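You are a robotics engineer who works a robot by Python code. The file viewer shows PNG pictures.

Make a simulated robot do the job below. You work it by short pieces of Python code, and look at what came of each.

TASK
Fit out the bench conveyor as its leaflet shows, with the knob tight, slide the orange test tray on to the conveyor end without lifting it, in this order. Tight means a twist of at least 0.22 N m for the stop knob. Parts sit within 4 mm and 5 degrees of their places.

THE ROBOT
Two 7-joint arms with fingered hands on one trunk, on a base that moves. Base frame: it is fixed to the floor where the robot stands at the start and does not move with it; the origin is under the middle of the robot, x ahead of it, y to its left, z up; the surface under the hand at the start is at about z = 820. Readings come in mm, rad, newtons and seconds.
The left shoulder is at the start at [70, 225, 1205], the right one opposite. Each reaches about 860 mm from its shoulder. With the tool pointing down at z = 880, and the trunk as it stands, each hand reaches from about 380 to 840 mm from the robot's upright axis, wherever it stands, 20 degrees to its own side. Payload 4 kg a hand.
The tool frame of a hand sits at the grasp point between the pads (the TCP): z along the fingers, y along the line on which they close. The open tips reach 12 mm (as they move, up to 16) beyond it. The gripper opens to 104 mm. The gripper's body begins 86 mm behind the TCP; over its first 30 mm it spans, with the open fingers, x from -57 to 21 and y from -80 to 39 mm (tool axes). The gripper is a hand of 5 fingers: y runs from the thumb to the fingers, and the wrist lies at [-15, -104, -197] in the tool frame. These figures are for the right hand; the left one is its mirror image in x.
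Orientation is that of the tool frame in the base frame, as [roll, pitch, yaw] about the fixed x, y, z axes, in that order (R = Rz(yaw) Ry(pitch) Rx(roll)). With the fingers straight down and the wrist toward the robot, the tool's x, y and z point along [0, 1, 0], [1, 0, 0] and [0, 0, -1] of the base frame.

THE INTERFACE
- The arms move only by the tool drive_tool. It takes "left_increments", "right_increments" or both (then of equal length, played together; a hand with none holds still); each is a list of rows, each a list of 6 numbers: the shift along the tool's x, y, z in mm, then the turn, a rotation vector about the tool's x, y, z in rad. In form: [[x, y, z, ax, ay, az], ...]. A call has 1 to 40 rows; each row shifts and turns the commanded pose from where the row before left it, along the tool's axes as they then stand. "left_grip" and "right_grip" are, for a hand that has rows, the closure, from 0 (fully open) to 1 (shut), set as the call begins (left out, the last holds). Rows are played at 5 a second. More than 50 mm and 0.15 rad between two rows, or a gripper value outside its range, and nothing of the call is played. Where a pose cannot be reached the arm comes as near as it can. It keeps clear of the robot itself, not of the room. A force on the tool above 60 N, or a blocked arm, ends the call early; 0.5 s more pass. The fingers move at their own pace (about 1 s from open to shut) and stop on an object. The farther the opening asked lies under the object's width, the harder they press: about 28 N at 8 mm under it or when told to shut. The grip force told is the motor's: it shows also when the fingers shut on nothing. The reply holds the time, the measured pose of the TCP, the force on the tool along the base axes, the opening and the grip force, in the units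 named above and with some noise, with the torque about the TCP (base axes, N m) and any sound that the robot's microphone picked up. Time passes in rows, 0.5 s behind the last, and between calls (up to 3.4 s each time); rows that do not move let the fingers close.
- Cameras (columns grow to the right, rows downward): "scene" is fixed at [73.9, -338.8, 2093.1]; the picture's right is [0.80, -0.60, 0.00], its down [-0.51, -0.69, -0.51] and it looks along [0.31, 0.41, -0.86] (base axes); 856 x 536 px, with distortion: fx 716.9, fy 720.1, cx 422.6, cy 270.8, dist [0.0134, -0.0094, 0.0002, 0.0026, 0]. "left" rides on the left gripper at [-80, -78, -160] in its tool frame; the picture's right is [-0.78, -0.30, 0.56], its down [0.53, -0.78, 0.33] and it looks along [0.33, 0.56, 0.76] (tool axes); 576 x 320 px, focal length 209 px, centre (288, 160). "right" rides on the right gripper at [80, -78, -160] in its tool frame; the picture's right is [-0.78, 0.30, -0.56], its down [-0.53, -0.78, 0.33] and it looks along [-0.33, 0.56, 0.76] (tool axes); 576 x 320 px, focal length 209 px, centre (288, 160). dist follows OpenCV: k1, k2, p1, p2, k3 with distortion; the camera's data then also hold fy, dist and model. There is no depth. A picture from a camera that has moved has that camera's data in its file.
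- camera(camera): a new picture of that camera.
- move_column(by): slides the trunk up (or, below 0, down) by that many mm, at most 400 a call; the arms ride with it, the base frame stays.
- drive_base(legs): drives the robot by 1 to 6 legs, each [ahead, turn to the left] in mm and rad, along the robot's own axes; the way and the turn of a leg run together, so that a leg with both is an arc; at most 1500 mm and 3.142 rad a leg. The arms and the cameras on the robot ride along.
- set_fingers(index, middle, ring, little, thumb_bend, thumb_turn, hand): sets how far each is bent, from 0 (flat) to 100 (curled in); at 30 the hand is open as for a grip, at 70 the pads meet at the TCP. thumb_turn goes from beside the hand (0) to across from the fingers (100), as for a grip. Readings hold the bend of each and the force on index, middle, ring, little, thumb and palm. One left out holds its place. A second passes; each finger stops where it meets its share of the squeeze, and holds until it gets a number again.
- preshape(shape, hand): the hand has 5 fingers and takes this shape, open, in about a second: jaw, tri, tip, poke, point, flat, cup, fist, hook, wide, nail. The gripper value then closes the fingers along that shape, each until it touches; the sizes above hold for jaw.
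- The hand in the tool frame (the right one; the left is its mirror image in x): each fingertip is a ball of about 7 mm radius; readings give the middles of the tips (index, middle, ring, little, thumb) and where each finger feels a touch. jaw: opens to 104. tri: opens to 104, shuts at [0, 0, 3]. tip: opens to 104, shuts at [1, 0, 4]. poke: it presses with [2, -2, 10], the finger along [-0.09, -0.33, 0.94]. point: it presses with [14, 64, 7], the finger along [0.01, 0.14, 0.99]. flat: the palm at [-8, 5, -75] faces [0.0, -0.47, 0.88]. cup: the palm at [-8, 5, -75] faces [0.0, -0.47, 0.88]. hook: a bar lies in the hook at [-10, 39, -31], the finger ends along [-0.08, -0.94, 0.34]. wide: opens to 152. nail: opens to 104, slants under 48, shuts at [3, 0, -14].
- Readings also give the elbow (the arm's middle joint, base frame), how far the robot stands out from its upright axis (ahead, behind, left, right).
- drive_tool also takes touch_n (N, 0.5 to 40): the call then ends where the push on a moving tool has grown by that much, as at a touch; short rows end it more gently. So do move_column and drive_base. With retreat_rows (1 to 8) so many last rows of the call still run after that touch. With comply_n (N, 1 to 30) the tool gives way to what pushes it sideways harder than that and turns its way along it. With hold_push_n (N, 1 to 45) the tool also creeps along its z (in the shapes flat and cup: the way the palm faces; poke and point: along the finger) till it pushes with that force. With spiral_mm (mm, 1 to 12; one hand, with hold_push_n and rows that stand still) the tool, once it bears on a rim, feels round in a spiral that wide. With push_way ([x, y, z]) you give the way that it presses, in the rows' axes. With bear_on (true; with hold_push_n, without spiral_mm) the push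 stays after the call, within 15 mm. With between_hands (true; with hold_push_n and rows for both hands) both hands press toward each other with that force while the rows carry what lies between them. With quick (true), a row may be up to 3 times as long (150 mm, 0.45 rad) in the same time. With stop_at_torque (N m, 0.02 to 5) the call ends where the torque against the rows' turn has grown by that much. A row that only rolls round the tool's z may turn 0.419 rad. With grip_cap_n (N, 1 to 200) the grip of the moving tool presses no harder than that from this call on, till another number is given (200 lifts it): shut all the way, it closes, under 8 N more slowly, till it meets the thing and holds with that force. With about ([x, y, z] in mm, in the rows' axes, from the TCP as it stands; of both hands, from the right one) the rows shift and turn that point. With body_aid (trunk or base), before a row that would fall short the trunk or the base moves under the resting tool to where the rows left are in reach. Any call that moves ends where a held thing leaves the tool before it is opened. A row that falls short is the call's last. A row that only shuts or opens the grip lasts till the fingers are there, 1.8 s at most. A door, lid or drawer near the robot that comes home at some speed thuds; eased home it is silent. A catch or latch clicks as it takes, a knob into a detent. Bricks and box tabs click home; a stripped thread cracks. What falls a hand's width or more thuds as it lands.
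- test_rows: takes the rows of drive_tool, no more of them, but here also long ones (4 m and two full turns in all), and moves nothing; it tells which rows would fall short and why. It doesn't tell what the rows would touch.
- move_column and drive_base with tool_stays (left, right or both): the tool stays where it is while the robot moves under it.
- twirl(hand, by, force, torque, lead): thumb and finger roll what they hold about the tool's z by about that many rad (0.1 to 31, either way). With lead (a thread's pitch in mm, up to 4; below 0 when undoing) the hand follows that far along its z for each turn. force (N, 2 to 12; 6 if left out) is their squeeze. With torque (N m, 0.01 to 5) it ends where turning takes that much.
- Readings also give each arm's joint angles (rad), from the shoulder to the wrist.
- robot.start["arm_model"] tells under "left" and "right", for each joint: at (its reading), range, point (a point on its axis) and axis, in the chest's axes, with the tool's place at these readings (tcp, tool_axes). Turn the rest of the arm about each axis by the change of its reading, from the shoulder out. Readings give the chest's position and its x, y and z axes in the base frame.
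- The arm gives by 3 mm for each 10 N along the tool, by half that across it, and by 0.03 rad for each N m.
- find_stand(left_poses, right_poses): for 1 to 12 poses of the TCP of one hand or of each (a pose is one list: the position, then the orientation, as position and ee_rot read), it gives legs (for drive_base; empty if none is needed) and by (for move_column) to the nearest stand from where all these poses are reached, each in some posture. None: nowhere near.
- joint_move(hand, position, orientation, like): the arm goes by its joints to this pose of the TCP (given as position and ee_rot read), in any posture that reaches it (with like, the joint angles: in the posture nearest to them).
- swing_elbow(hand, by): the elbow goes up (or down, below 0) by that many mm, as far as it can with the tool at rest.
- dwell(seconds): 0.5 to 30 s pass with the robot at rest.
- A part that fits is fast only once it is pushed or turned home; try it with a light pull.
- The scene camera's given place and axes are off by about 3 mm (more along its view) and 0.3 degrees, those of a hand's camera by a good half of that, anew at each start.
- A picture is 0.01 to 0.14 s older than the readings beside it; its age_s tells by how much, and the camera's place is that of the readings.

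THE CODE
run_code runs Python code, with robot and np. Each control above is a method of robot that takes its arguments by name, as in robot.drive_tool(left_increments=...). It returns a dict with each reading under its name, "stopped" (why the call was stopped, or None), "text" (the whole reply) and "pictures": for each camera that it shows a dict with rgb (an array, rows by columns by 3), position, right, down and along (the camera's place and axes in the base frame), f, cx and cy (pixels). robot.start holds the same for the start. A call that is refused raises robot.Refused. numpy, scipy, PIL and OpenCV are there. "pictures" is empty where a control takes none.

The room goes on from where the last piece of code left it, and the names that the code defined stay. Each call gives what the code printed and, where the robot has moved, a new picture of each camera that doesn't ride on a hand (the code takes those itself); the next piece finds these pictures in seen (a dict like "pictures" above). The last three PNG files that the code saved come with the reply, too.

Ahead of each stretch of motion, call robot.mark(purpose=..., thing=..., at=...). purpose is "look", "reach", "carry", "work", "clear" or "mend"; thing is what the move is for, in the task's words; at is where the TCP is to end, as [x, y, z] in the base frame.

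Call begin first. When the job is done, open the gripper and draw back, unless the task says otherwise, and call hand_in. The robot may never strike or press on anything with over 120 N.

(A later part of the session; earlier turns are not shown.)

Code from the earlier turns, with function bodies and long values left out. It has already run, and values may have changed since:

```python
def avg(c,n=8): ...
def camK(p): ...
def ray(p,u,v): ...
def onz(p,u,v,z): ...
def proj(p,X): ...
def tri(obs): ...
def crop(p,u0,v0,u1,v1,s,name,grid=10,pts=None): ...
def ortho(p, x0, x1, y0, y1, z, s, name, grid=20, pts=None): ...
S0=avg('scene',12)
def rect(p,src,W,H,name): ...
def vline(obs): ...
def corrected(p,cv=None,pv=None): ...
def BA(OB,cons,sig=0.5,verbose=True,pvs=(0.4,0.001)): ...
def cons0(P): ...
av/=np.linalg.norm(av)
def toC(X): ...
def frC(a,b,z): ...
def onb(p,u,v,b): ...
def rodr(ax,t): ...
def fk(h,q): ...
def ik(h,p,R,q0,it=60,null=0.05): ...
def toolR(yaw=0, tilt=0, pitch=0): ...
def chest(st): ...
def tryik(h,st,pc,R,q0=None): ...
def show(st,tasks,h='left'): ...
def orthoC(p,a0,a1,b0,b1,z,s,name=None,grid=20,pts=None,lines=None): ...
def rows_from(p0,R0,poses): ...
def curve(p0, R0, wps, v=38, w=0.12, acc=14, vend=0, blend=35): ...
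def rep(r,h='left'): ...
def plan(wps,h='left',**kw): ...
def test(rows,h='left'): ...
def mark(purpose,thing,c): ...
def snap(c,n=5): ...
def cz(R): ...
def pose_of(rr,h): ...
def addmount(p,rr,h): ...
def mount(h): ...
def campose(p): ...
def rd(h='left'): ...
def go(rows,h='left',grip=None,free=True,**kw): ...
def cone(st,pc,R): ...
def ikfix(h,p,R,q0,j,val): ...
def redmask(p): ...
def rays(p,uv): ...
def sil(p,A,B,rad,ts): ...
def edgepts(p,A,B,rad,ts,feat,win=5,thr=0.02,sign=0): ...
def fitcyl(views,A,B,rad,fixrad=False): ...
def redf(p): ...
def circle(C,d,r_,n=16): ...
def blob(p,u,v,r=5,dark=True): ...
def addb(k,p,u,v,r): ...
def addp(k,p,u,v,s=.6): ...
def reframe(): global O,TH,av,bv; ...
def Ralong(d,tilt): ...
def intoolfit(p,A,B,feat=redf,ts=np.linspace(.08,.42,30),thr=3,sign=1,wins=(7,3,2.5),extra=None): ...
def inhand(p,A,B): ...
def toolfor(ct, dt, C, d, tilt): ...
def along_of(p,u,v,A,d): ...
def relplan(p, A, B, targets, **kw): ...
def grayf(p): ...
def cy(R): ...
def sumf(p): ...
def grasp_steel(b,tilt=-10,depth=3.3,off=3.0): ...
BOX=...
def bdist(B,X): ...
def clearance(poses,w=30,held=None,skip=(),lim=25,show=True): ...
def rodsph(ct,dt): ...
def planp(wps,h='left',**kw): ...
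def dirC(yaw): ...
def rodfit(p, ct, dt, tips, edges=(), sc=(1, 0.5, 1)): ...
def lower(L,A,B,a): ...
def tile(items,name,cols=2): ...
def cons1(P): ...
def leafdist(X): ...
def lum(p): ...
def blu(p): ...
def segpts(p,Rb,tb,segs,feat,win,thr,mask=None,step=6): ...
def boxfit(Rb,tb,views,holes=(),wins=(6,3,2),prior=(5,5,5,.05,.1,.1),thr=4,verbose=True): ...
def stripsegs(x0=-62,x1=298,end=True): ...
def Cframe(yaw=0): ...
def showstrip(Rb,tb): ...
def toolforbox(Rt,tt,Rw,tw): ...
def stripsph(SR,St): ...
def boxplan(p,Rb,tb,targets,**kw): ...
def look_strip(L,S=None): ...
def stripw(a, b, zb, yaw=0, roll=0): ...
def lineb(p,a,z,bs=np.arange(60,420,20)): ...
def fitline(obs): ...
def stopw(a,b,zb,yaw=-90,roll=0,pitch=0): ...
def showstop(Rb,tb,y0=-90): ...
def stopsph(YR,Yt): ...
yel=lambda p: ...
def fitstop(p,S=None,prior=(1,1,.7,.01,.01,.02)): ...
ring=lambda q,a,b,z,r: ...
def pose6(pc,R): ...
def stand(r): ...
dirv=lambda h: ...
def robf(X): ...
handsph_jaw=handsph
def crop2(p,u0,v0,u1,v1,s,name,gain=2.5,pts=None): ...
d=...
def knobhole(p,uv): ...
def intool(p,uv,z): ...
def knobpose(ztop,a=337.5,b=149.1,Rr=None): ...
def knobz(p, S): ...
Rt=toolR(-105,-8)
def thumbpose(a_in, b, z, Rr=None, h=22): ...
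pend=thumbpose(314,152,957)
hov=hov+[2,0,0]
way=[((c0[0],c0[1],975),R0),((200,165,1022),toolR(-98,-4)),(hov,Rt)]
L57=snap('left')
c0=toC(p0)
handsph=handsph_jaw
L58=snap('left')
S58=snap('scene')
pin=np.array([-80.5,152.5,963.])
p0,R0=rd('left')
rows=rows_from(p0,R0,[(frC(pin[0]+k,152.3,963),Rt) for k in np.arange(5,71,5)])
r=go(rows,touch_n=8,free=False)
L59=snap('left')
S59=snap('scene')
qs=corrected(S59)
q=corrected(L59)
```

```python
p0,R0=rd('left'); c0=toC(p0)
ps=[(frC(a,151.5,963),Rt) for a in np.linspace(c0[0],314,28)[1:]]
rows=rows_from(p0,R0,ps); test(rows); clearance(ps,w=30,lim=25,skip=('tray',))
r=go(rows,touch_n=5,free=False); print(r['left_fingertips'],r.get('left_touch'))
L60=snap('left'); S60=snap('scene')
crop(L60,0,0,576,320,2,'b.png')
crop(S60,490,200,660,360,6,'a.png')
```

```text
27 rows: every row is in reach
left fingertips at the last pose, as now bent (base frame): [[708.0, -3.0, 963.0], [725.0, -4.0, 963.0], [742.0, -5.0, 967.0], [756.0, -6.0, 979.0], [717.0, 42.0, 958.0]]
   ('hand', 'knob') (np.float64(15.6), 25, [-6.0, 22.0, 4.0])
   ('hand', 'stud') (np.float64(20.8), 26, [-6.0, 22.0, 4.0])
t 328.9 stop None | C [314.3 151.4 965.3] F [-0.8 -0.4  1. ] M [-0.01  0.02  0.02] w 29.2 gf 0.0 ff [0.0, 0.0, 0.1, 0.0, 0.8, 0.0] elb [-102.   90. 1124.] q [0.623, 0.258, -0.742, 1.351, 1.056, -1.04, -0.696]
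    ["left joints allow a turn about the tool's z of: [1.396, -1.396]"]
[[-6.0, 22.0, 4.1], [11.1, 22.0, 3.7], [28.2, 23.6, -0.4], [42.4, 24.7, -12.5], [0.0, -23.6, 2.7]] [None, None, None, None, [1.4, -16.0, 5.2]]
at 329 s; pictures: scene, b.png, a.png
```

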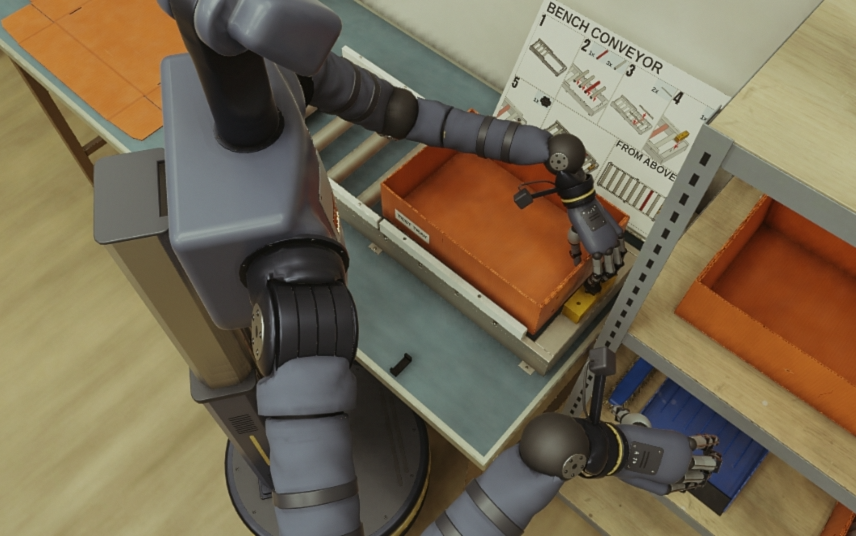

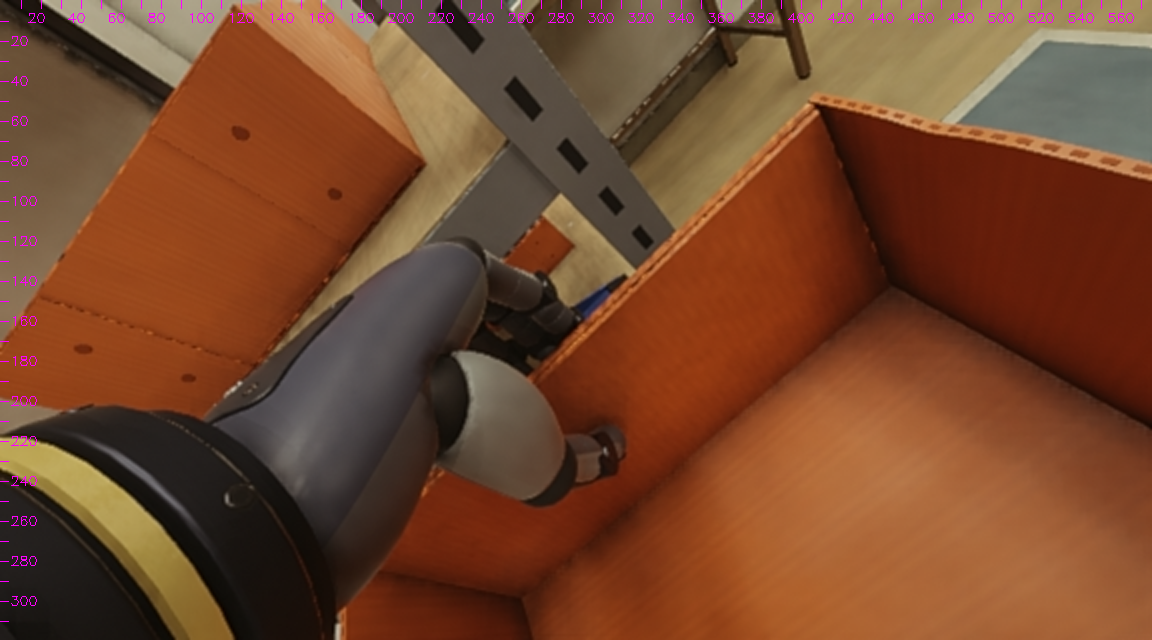

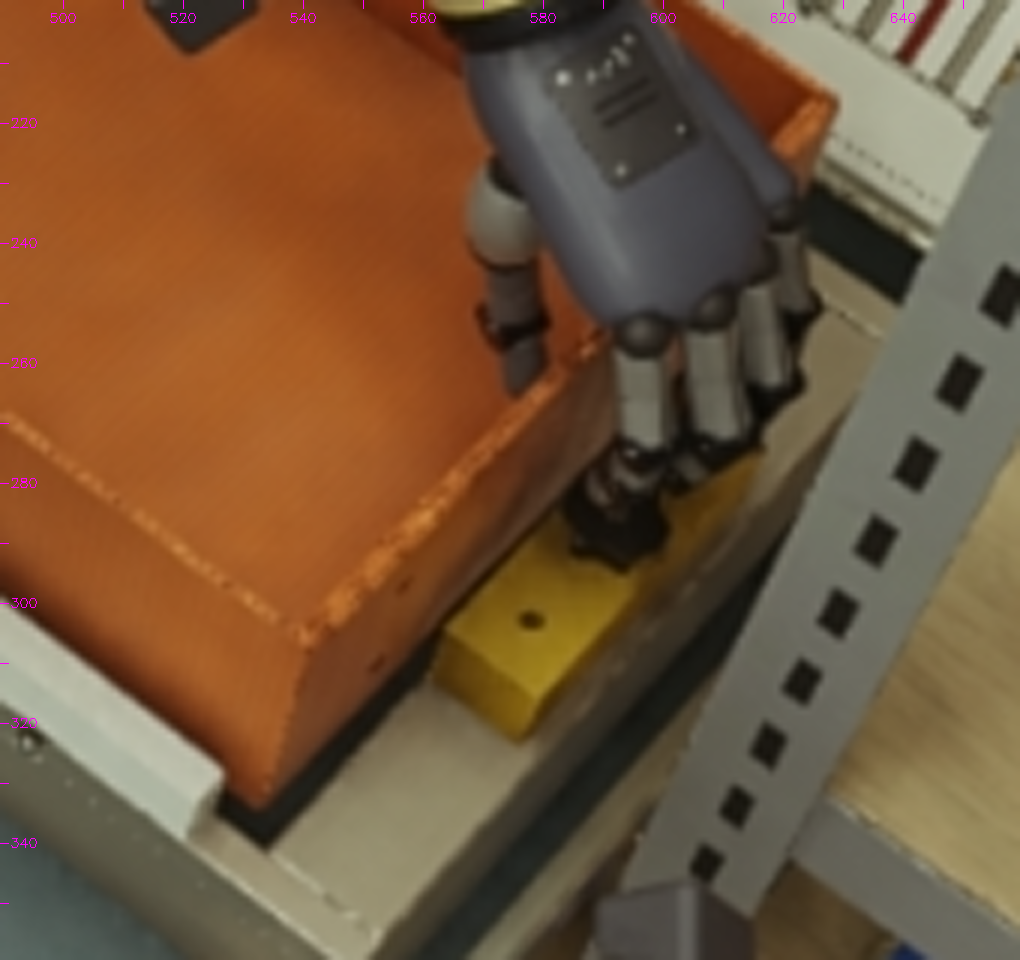

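```python
qs=corrected(S60); q=corrected(L60)
print('top',[toC(onz(qs,u,v,1001)).round(1) for u,v in [(540.7,307),(629,216)]],'bottom',toC(onz(qs,533,334.5,895)).round(1))
print([toC(onz(q,u,v,1001)).round(1) for u,v in [(407,47),(335,117.5),(265,189)]])
p0,R0=rd('left'); c0=toC(p0)
steps=np.cumsum([3,3,2]+[1.2]*9)
ps=[(p0+av*k,R0) for k in steps]
r=go(rows_from(p0,R0,ps),touch_n=2.2,free=False); print(r['left_fingertips'],r.get('left_touch'))
L61=snap('left'); S61=snap('scene')
crop(S61,490,200,660,360,6,'a.png')
```

```text
top [array([ 307.8,   15.9, 1001. ]), array([ 313.9,  276. , 1001. ])] bottom [309.2  15.6 895. ]
[array([ 307.1,   14.4, 1001. ]), array([ 308.4,   79.2, 1001. ]), array([ 307.6,  154.2, 1001. ])]
t 330.6 stop stopped in row 6 (left hand): the force on the tool changed by as much as was asked; the commanded pose now lies on the row's line, as far along as the tool got | C [323.2 152.  963.4] F [-2.3 -0.3  0.5] M [-0.01  0.05  0.01] w 29.9 gf 0.0 ff [0.1, 0.0, 0.0, 0.1, 2.3, 0.0] elb [ -88.   88. 1129.] q [0.641, 0.234, -0.745, 1.316, 1.052, -1.033, -0.702]
    ["left joints allow a turn about the tool's z of: [1.222, -1.396]", "stopped in row 6 (left hand): the force on the tool changed by as much as was asked; the commanded pose now lies on the row's line, as far along as the tool got"]
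[[-6.0, 22.0, 4.1], [11.1, 22.0, 3.7], [28.2, 23.6, -0.4], [42.4, 24.7, -12.5], [0.3, -24.0, 2.9]] [None, None, None, None, [0.2, -17.6, 5.3]]
at 331 s; pictures: scene, a.png
```

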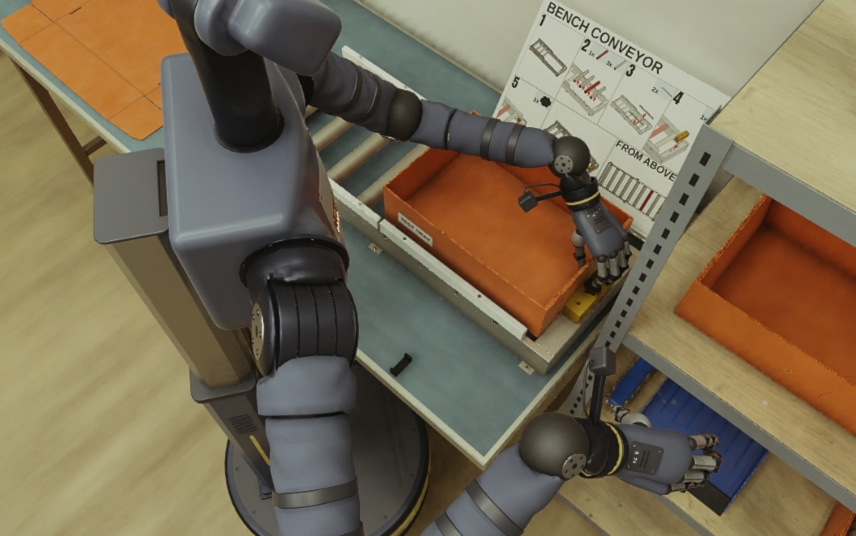

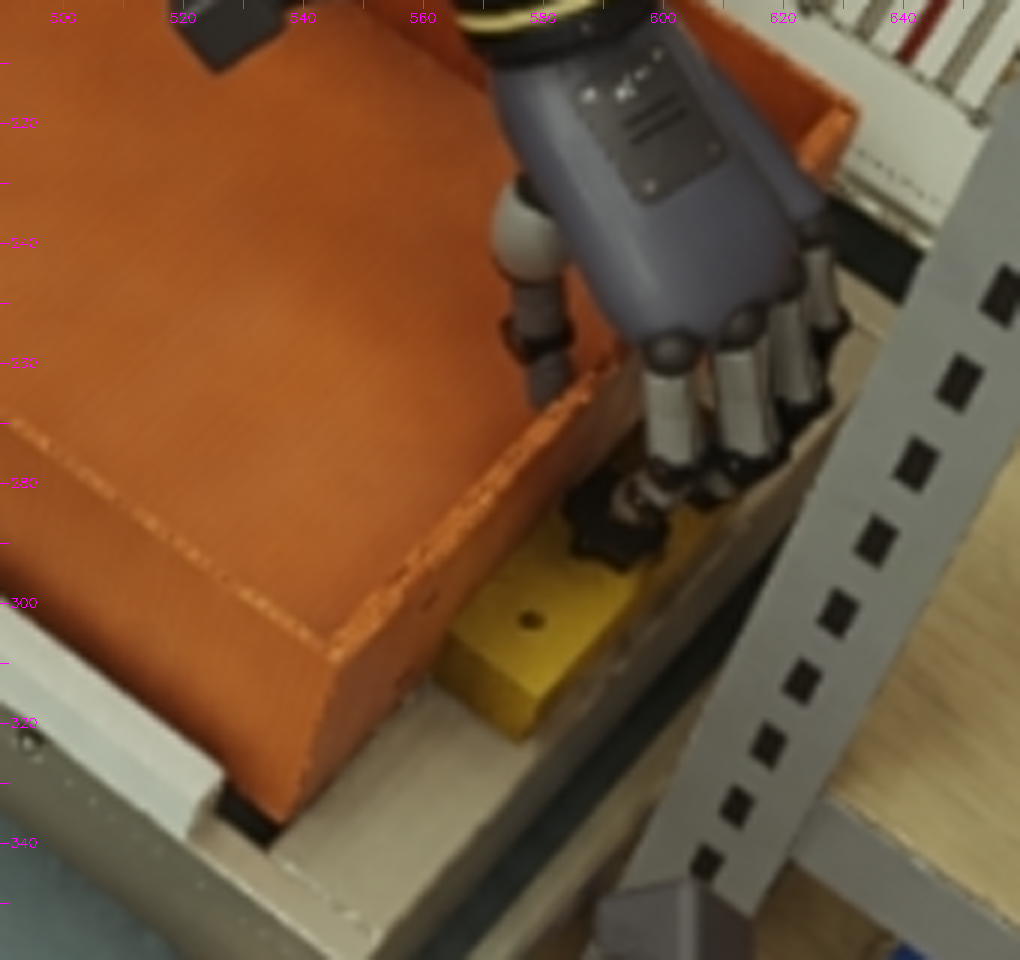

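```python
BOX['tray']=(-70,319.7,14,278,893,1001)
p0,R0=rd('left'); c0=toC(p0)
way=[((c0[0]-6,c0[1],c0[2]+10),R0),((c0[0]-10,c0[1]-3,1050),R0),((265,20,1075),toolR(-75,-12)),((270,-40,1075),toolR(-65,-12))]
rows,ps=planp(way,v=36,w=.1,acc=8)
test(rows); clearance(ps,w=104,lim=25,skip=('tray',)); clearance(ps[6:],w=104,lim=25)
mark('clear','orange test tray',way[-1][0])
r=go(rows,grip=0)
L62=snap('left'); S62=snap('scene')
crop(S62,350,110,670,390,3.4,'a.png')
crop(L62,0,0,576,320,2,'b.png')
qs=corrected(S62)
crop(S62,520,250,630,350,9,'c.png',pts=[proj(qs,frC(319.7,15.5,z))[0] for z in (895,1001)])
```

```text
14 rows: every row is in reach
left fingertips at the last pose, as now bent (base frame): [[527.0, 3.0, 1077.0], [541.0, 13.0, 1076.0], [555.0, 23.0, 1081.0], [566.0, 32.0, 1093.0], [506.0, 43.0, 1068.0]]
   ('hand', 'shelf') (np.float64(11.3), 0, [44.0, 68.0, -23.0])
t 333.9 stop None | C [ 271.4  -38.6 1075.9] F [ 0.  -0.5 -0.3] M [0.   0.01 0.01] w 101.9 gf 0.0 ff [0.0, 0.0, 0.0, 0.0, 0.0, 0.1] elb [-107.  -19. 1067.] q [0.298, 0.105, -1.019, 2.217, -0.124, -1.548, 0.548]
    ["left joints allow a turn about the tool's z of: [4.538, -0.524]"]
at 334 s; pictures: scene, a.png, b.png, c.png
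```

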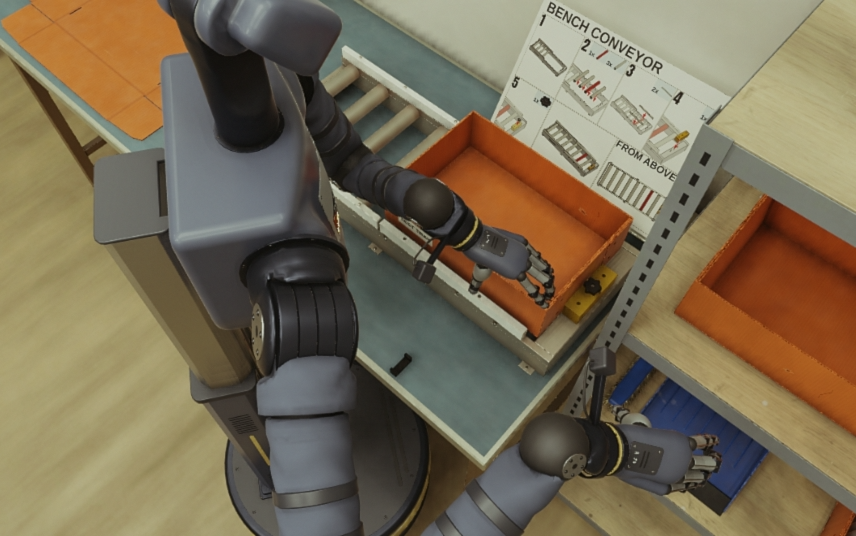

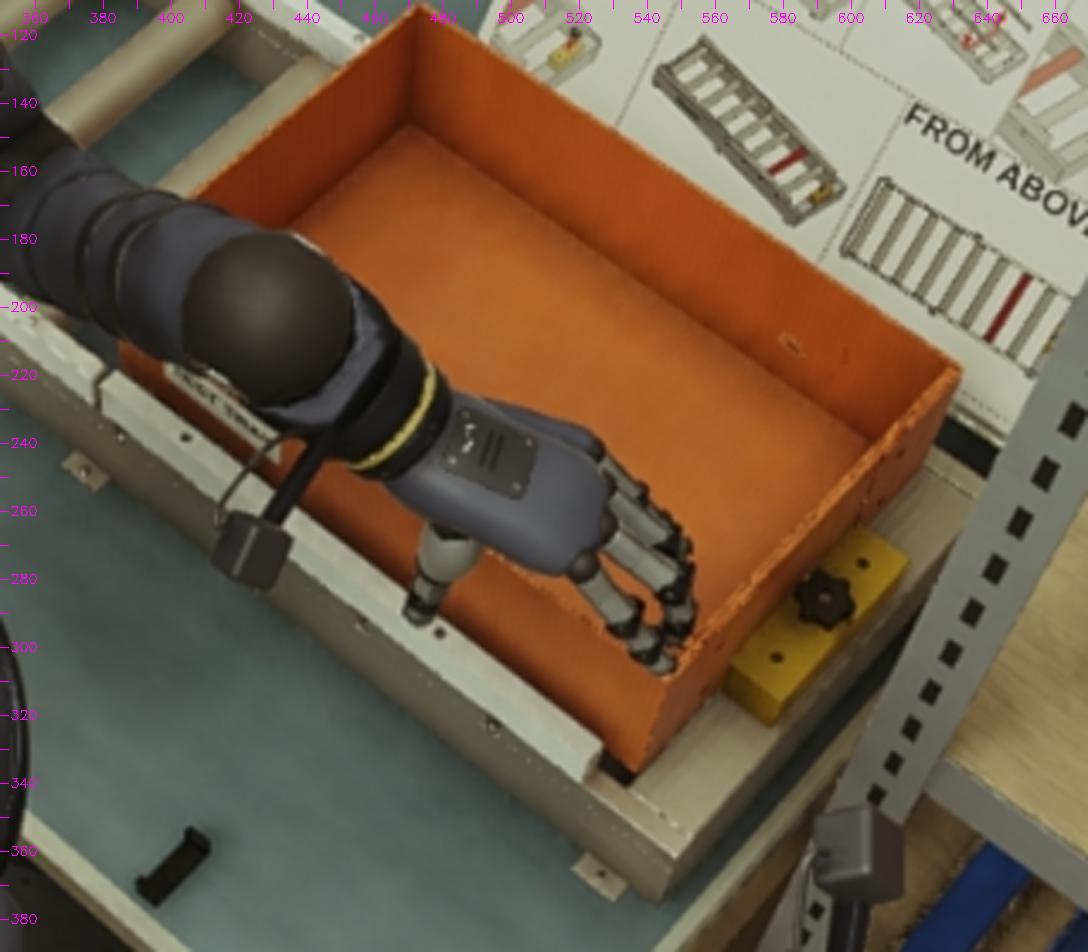

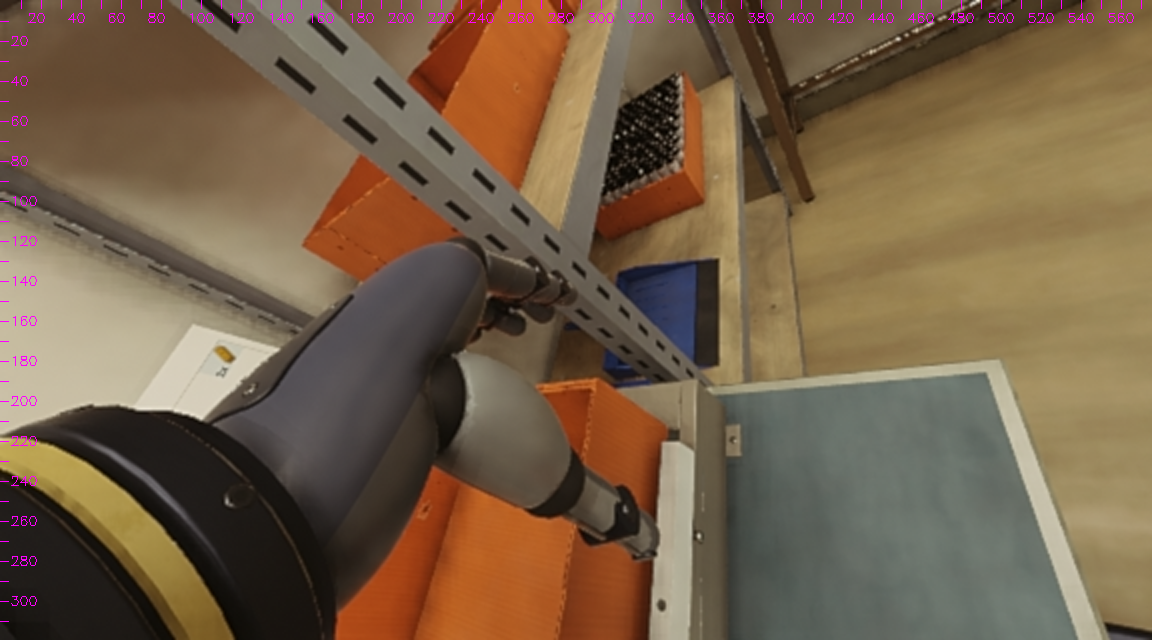

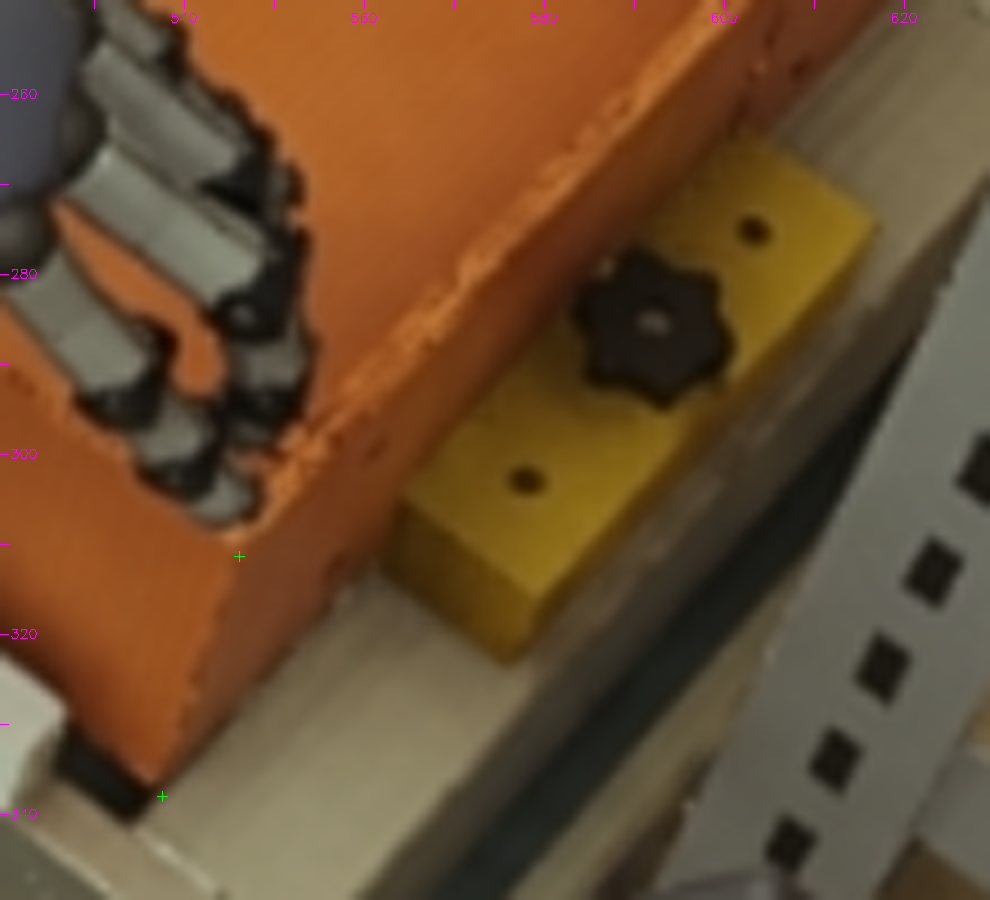

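```python
import cv2
from PIL import Image
def shift(A,B,u0,v0,u1,v1):
    a=np.asarray(A['rgb'],np.float32).mean(2)[v0:v1,u0:u1]; b=np.asarray(B['rgb'],np.float32).mean(2)[v0:v1,u0:u1]
    w=np.eye(2,3,dtype=np.float32); cv2.findTransformECC(a,b,w,cv2.MOTION_TRANSLATION); return w[:,2].round(2)
print('tray far-left corner shift px',shift(S61,S62,532,318,545,338))
print('knob',shift(S58,S62,586,280,602,295),'clip',shift(S0,S62,385,348,418,382),'leaflet',shift(S0,S62,540,10,660,80))
print('tray corners',[toC(onz(qs,u,v,1001)).round(1) for u,v in [(473.3,111),(632.5,218.5)]])
d=np.abs(np.asarray(S62['rgb'],float)-np.asarray(S0['rgb'],float)).mean(2)
Image.fromarray(np.clip(d*5,0,255).astype(np.uint8)).save('a.png')
```

```text
tray far-left corner shift px [-0.19 -0.19]
Traceback (most recent call last):
  File "code129", line 8, in <module>
    print('knob',shift(S58,S62,586,280,602,295),'clip',shift(S0,S62,385,348,418,382),'leaflet',shift(S0,S62,540,10,660,80))
                                                       ~~~~~^^^^^^^^^^^^^^^^^^^^^^^^
  File "code129", line 6, in shift
    w=np.eye(2,3,dtype=np.float32); cv2.findTransformECC(a,b,w,cv2.MOTION_TRANSLATION); return w[:,2].round(2)
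                                    ~~~~~~~~~~~~~~~~~~~~^^^^^^^^^^^^^^^^^^^^^^^^^^^^^^
cv2.error: OpenCV(4.12.0) /io/opencv/modules/video/src/ecc.cpp:589: error: (-7:Iterations do not converge) The algorithm stopped before its convergence. The correlation is going to be minimized. Images may be uncorrelated or non-overlapped in function 'findTransformECC'
at 334 s; pictures: none, as the robot has not moved
```

```python
print('knob',shift(S58,S62,586,280,602,295),'leaflet',shift(S0,S62,540,10,660,80))
for nm in ['S1','S2','S5','S9','S13','S20','S30']:
    try: print(nm,shift(globals()[nm],S62,385,348,418,382))
    except Exception as e: print(nm,'no match')
print('tray corners',[toC(onz(qs,u,v,1001)).round(1) for u,v in [(473.3,111),(632.5,218.5)]])
Image.fromarray(np.clip(np.asarray(S0['rgb']),0,255).astype(np.uint8)).save('a.png')
Image.fromarray(np.clip(np.asarray(S62['rgb']),0,255).astype(np.uint8)).save('b.png')
```

```text
knob [-0.32 -0.5 ] leaflet [-0.   -0.01]
S1 no match
S2 no match
S5 [ 0.03 -0.2 ]
S9 [ 0.03 -0.18]
S13 [-0.03 -0.17]
S20 [ 0.04 -0.18]
S30 [-0.   -0.18]
tray corners [array([ -66.,  282., 1001.]), array([ 321.8,  275.6, 1001. ])]
at 334 s; pictures: a.png, b.png
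```

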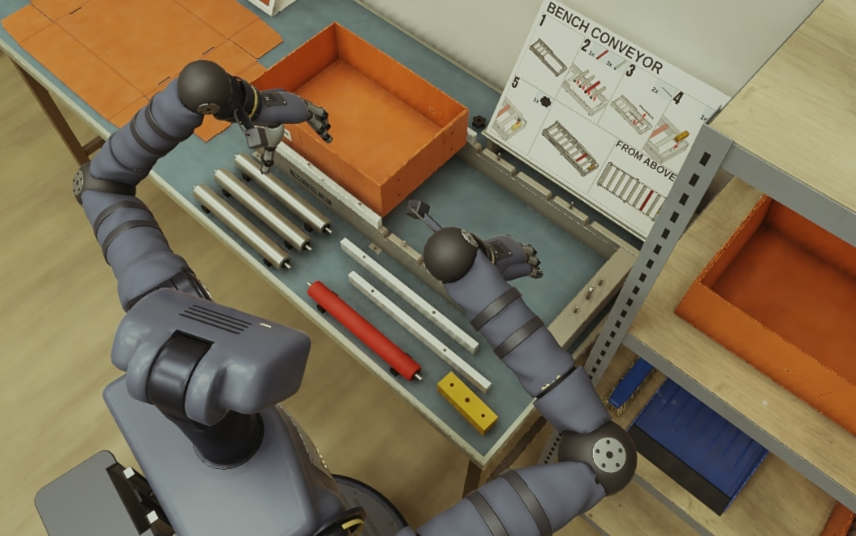

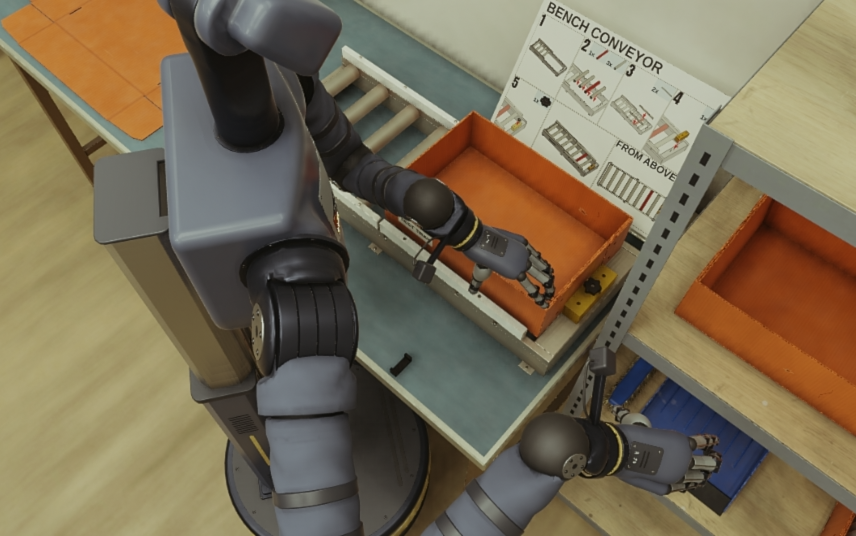

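Request:
hand_in()

```text
Handed in.
```

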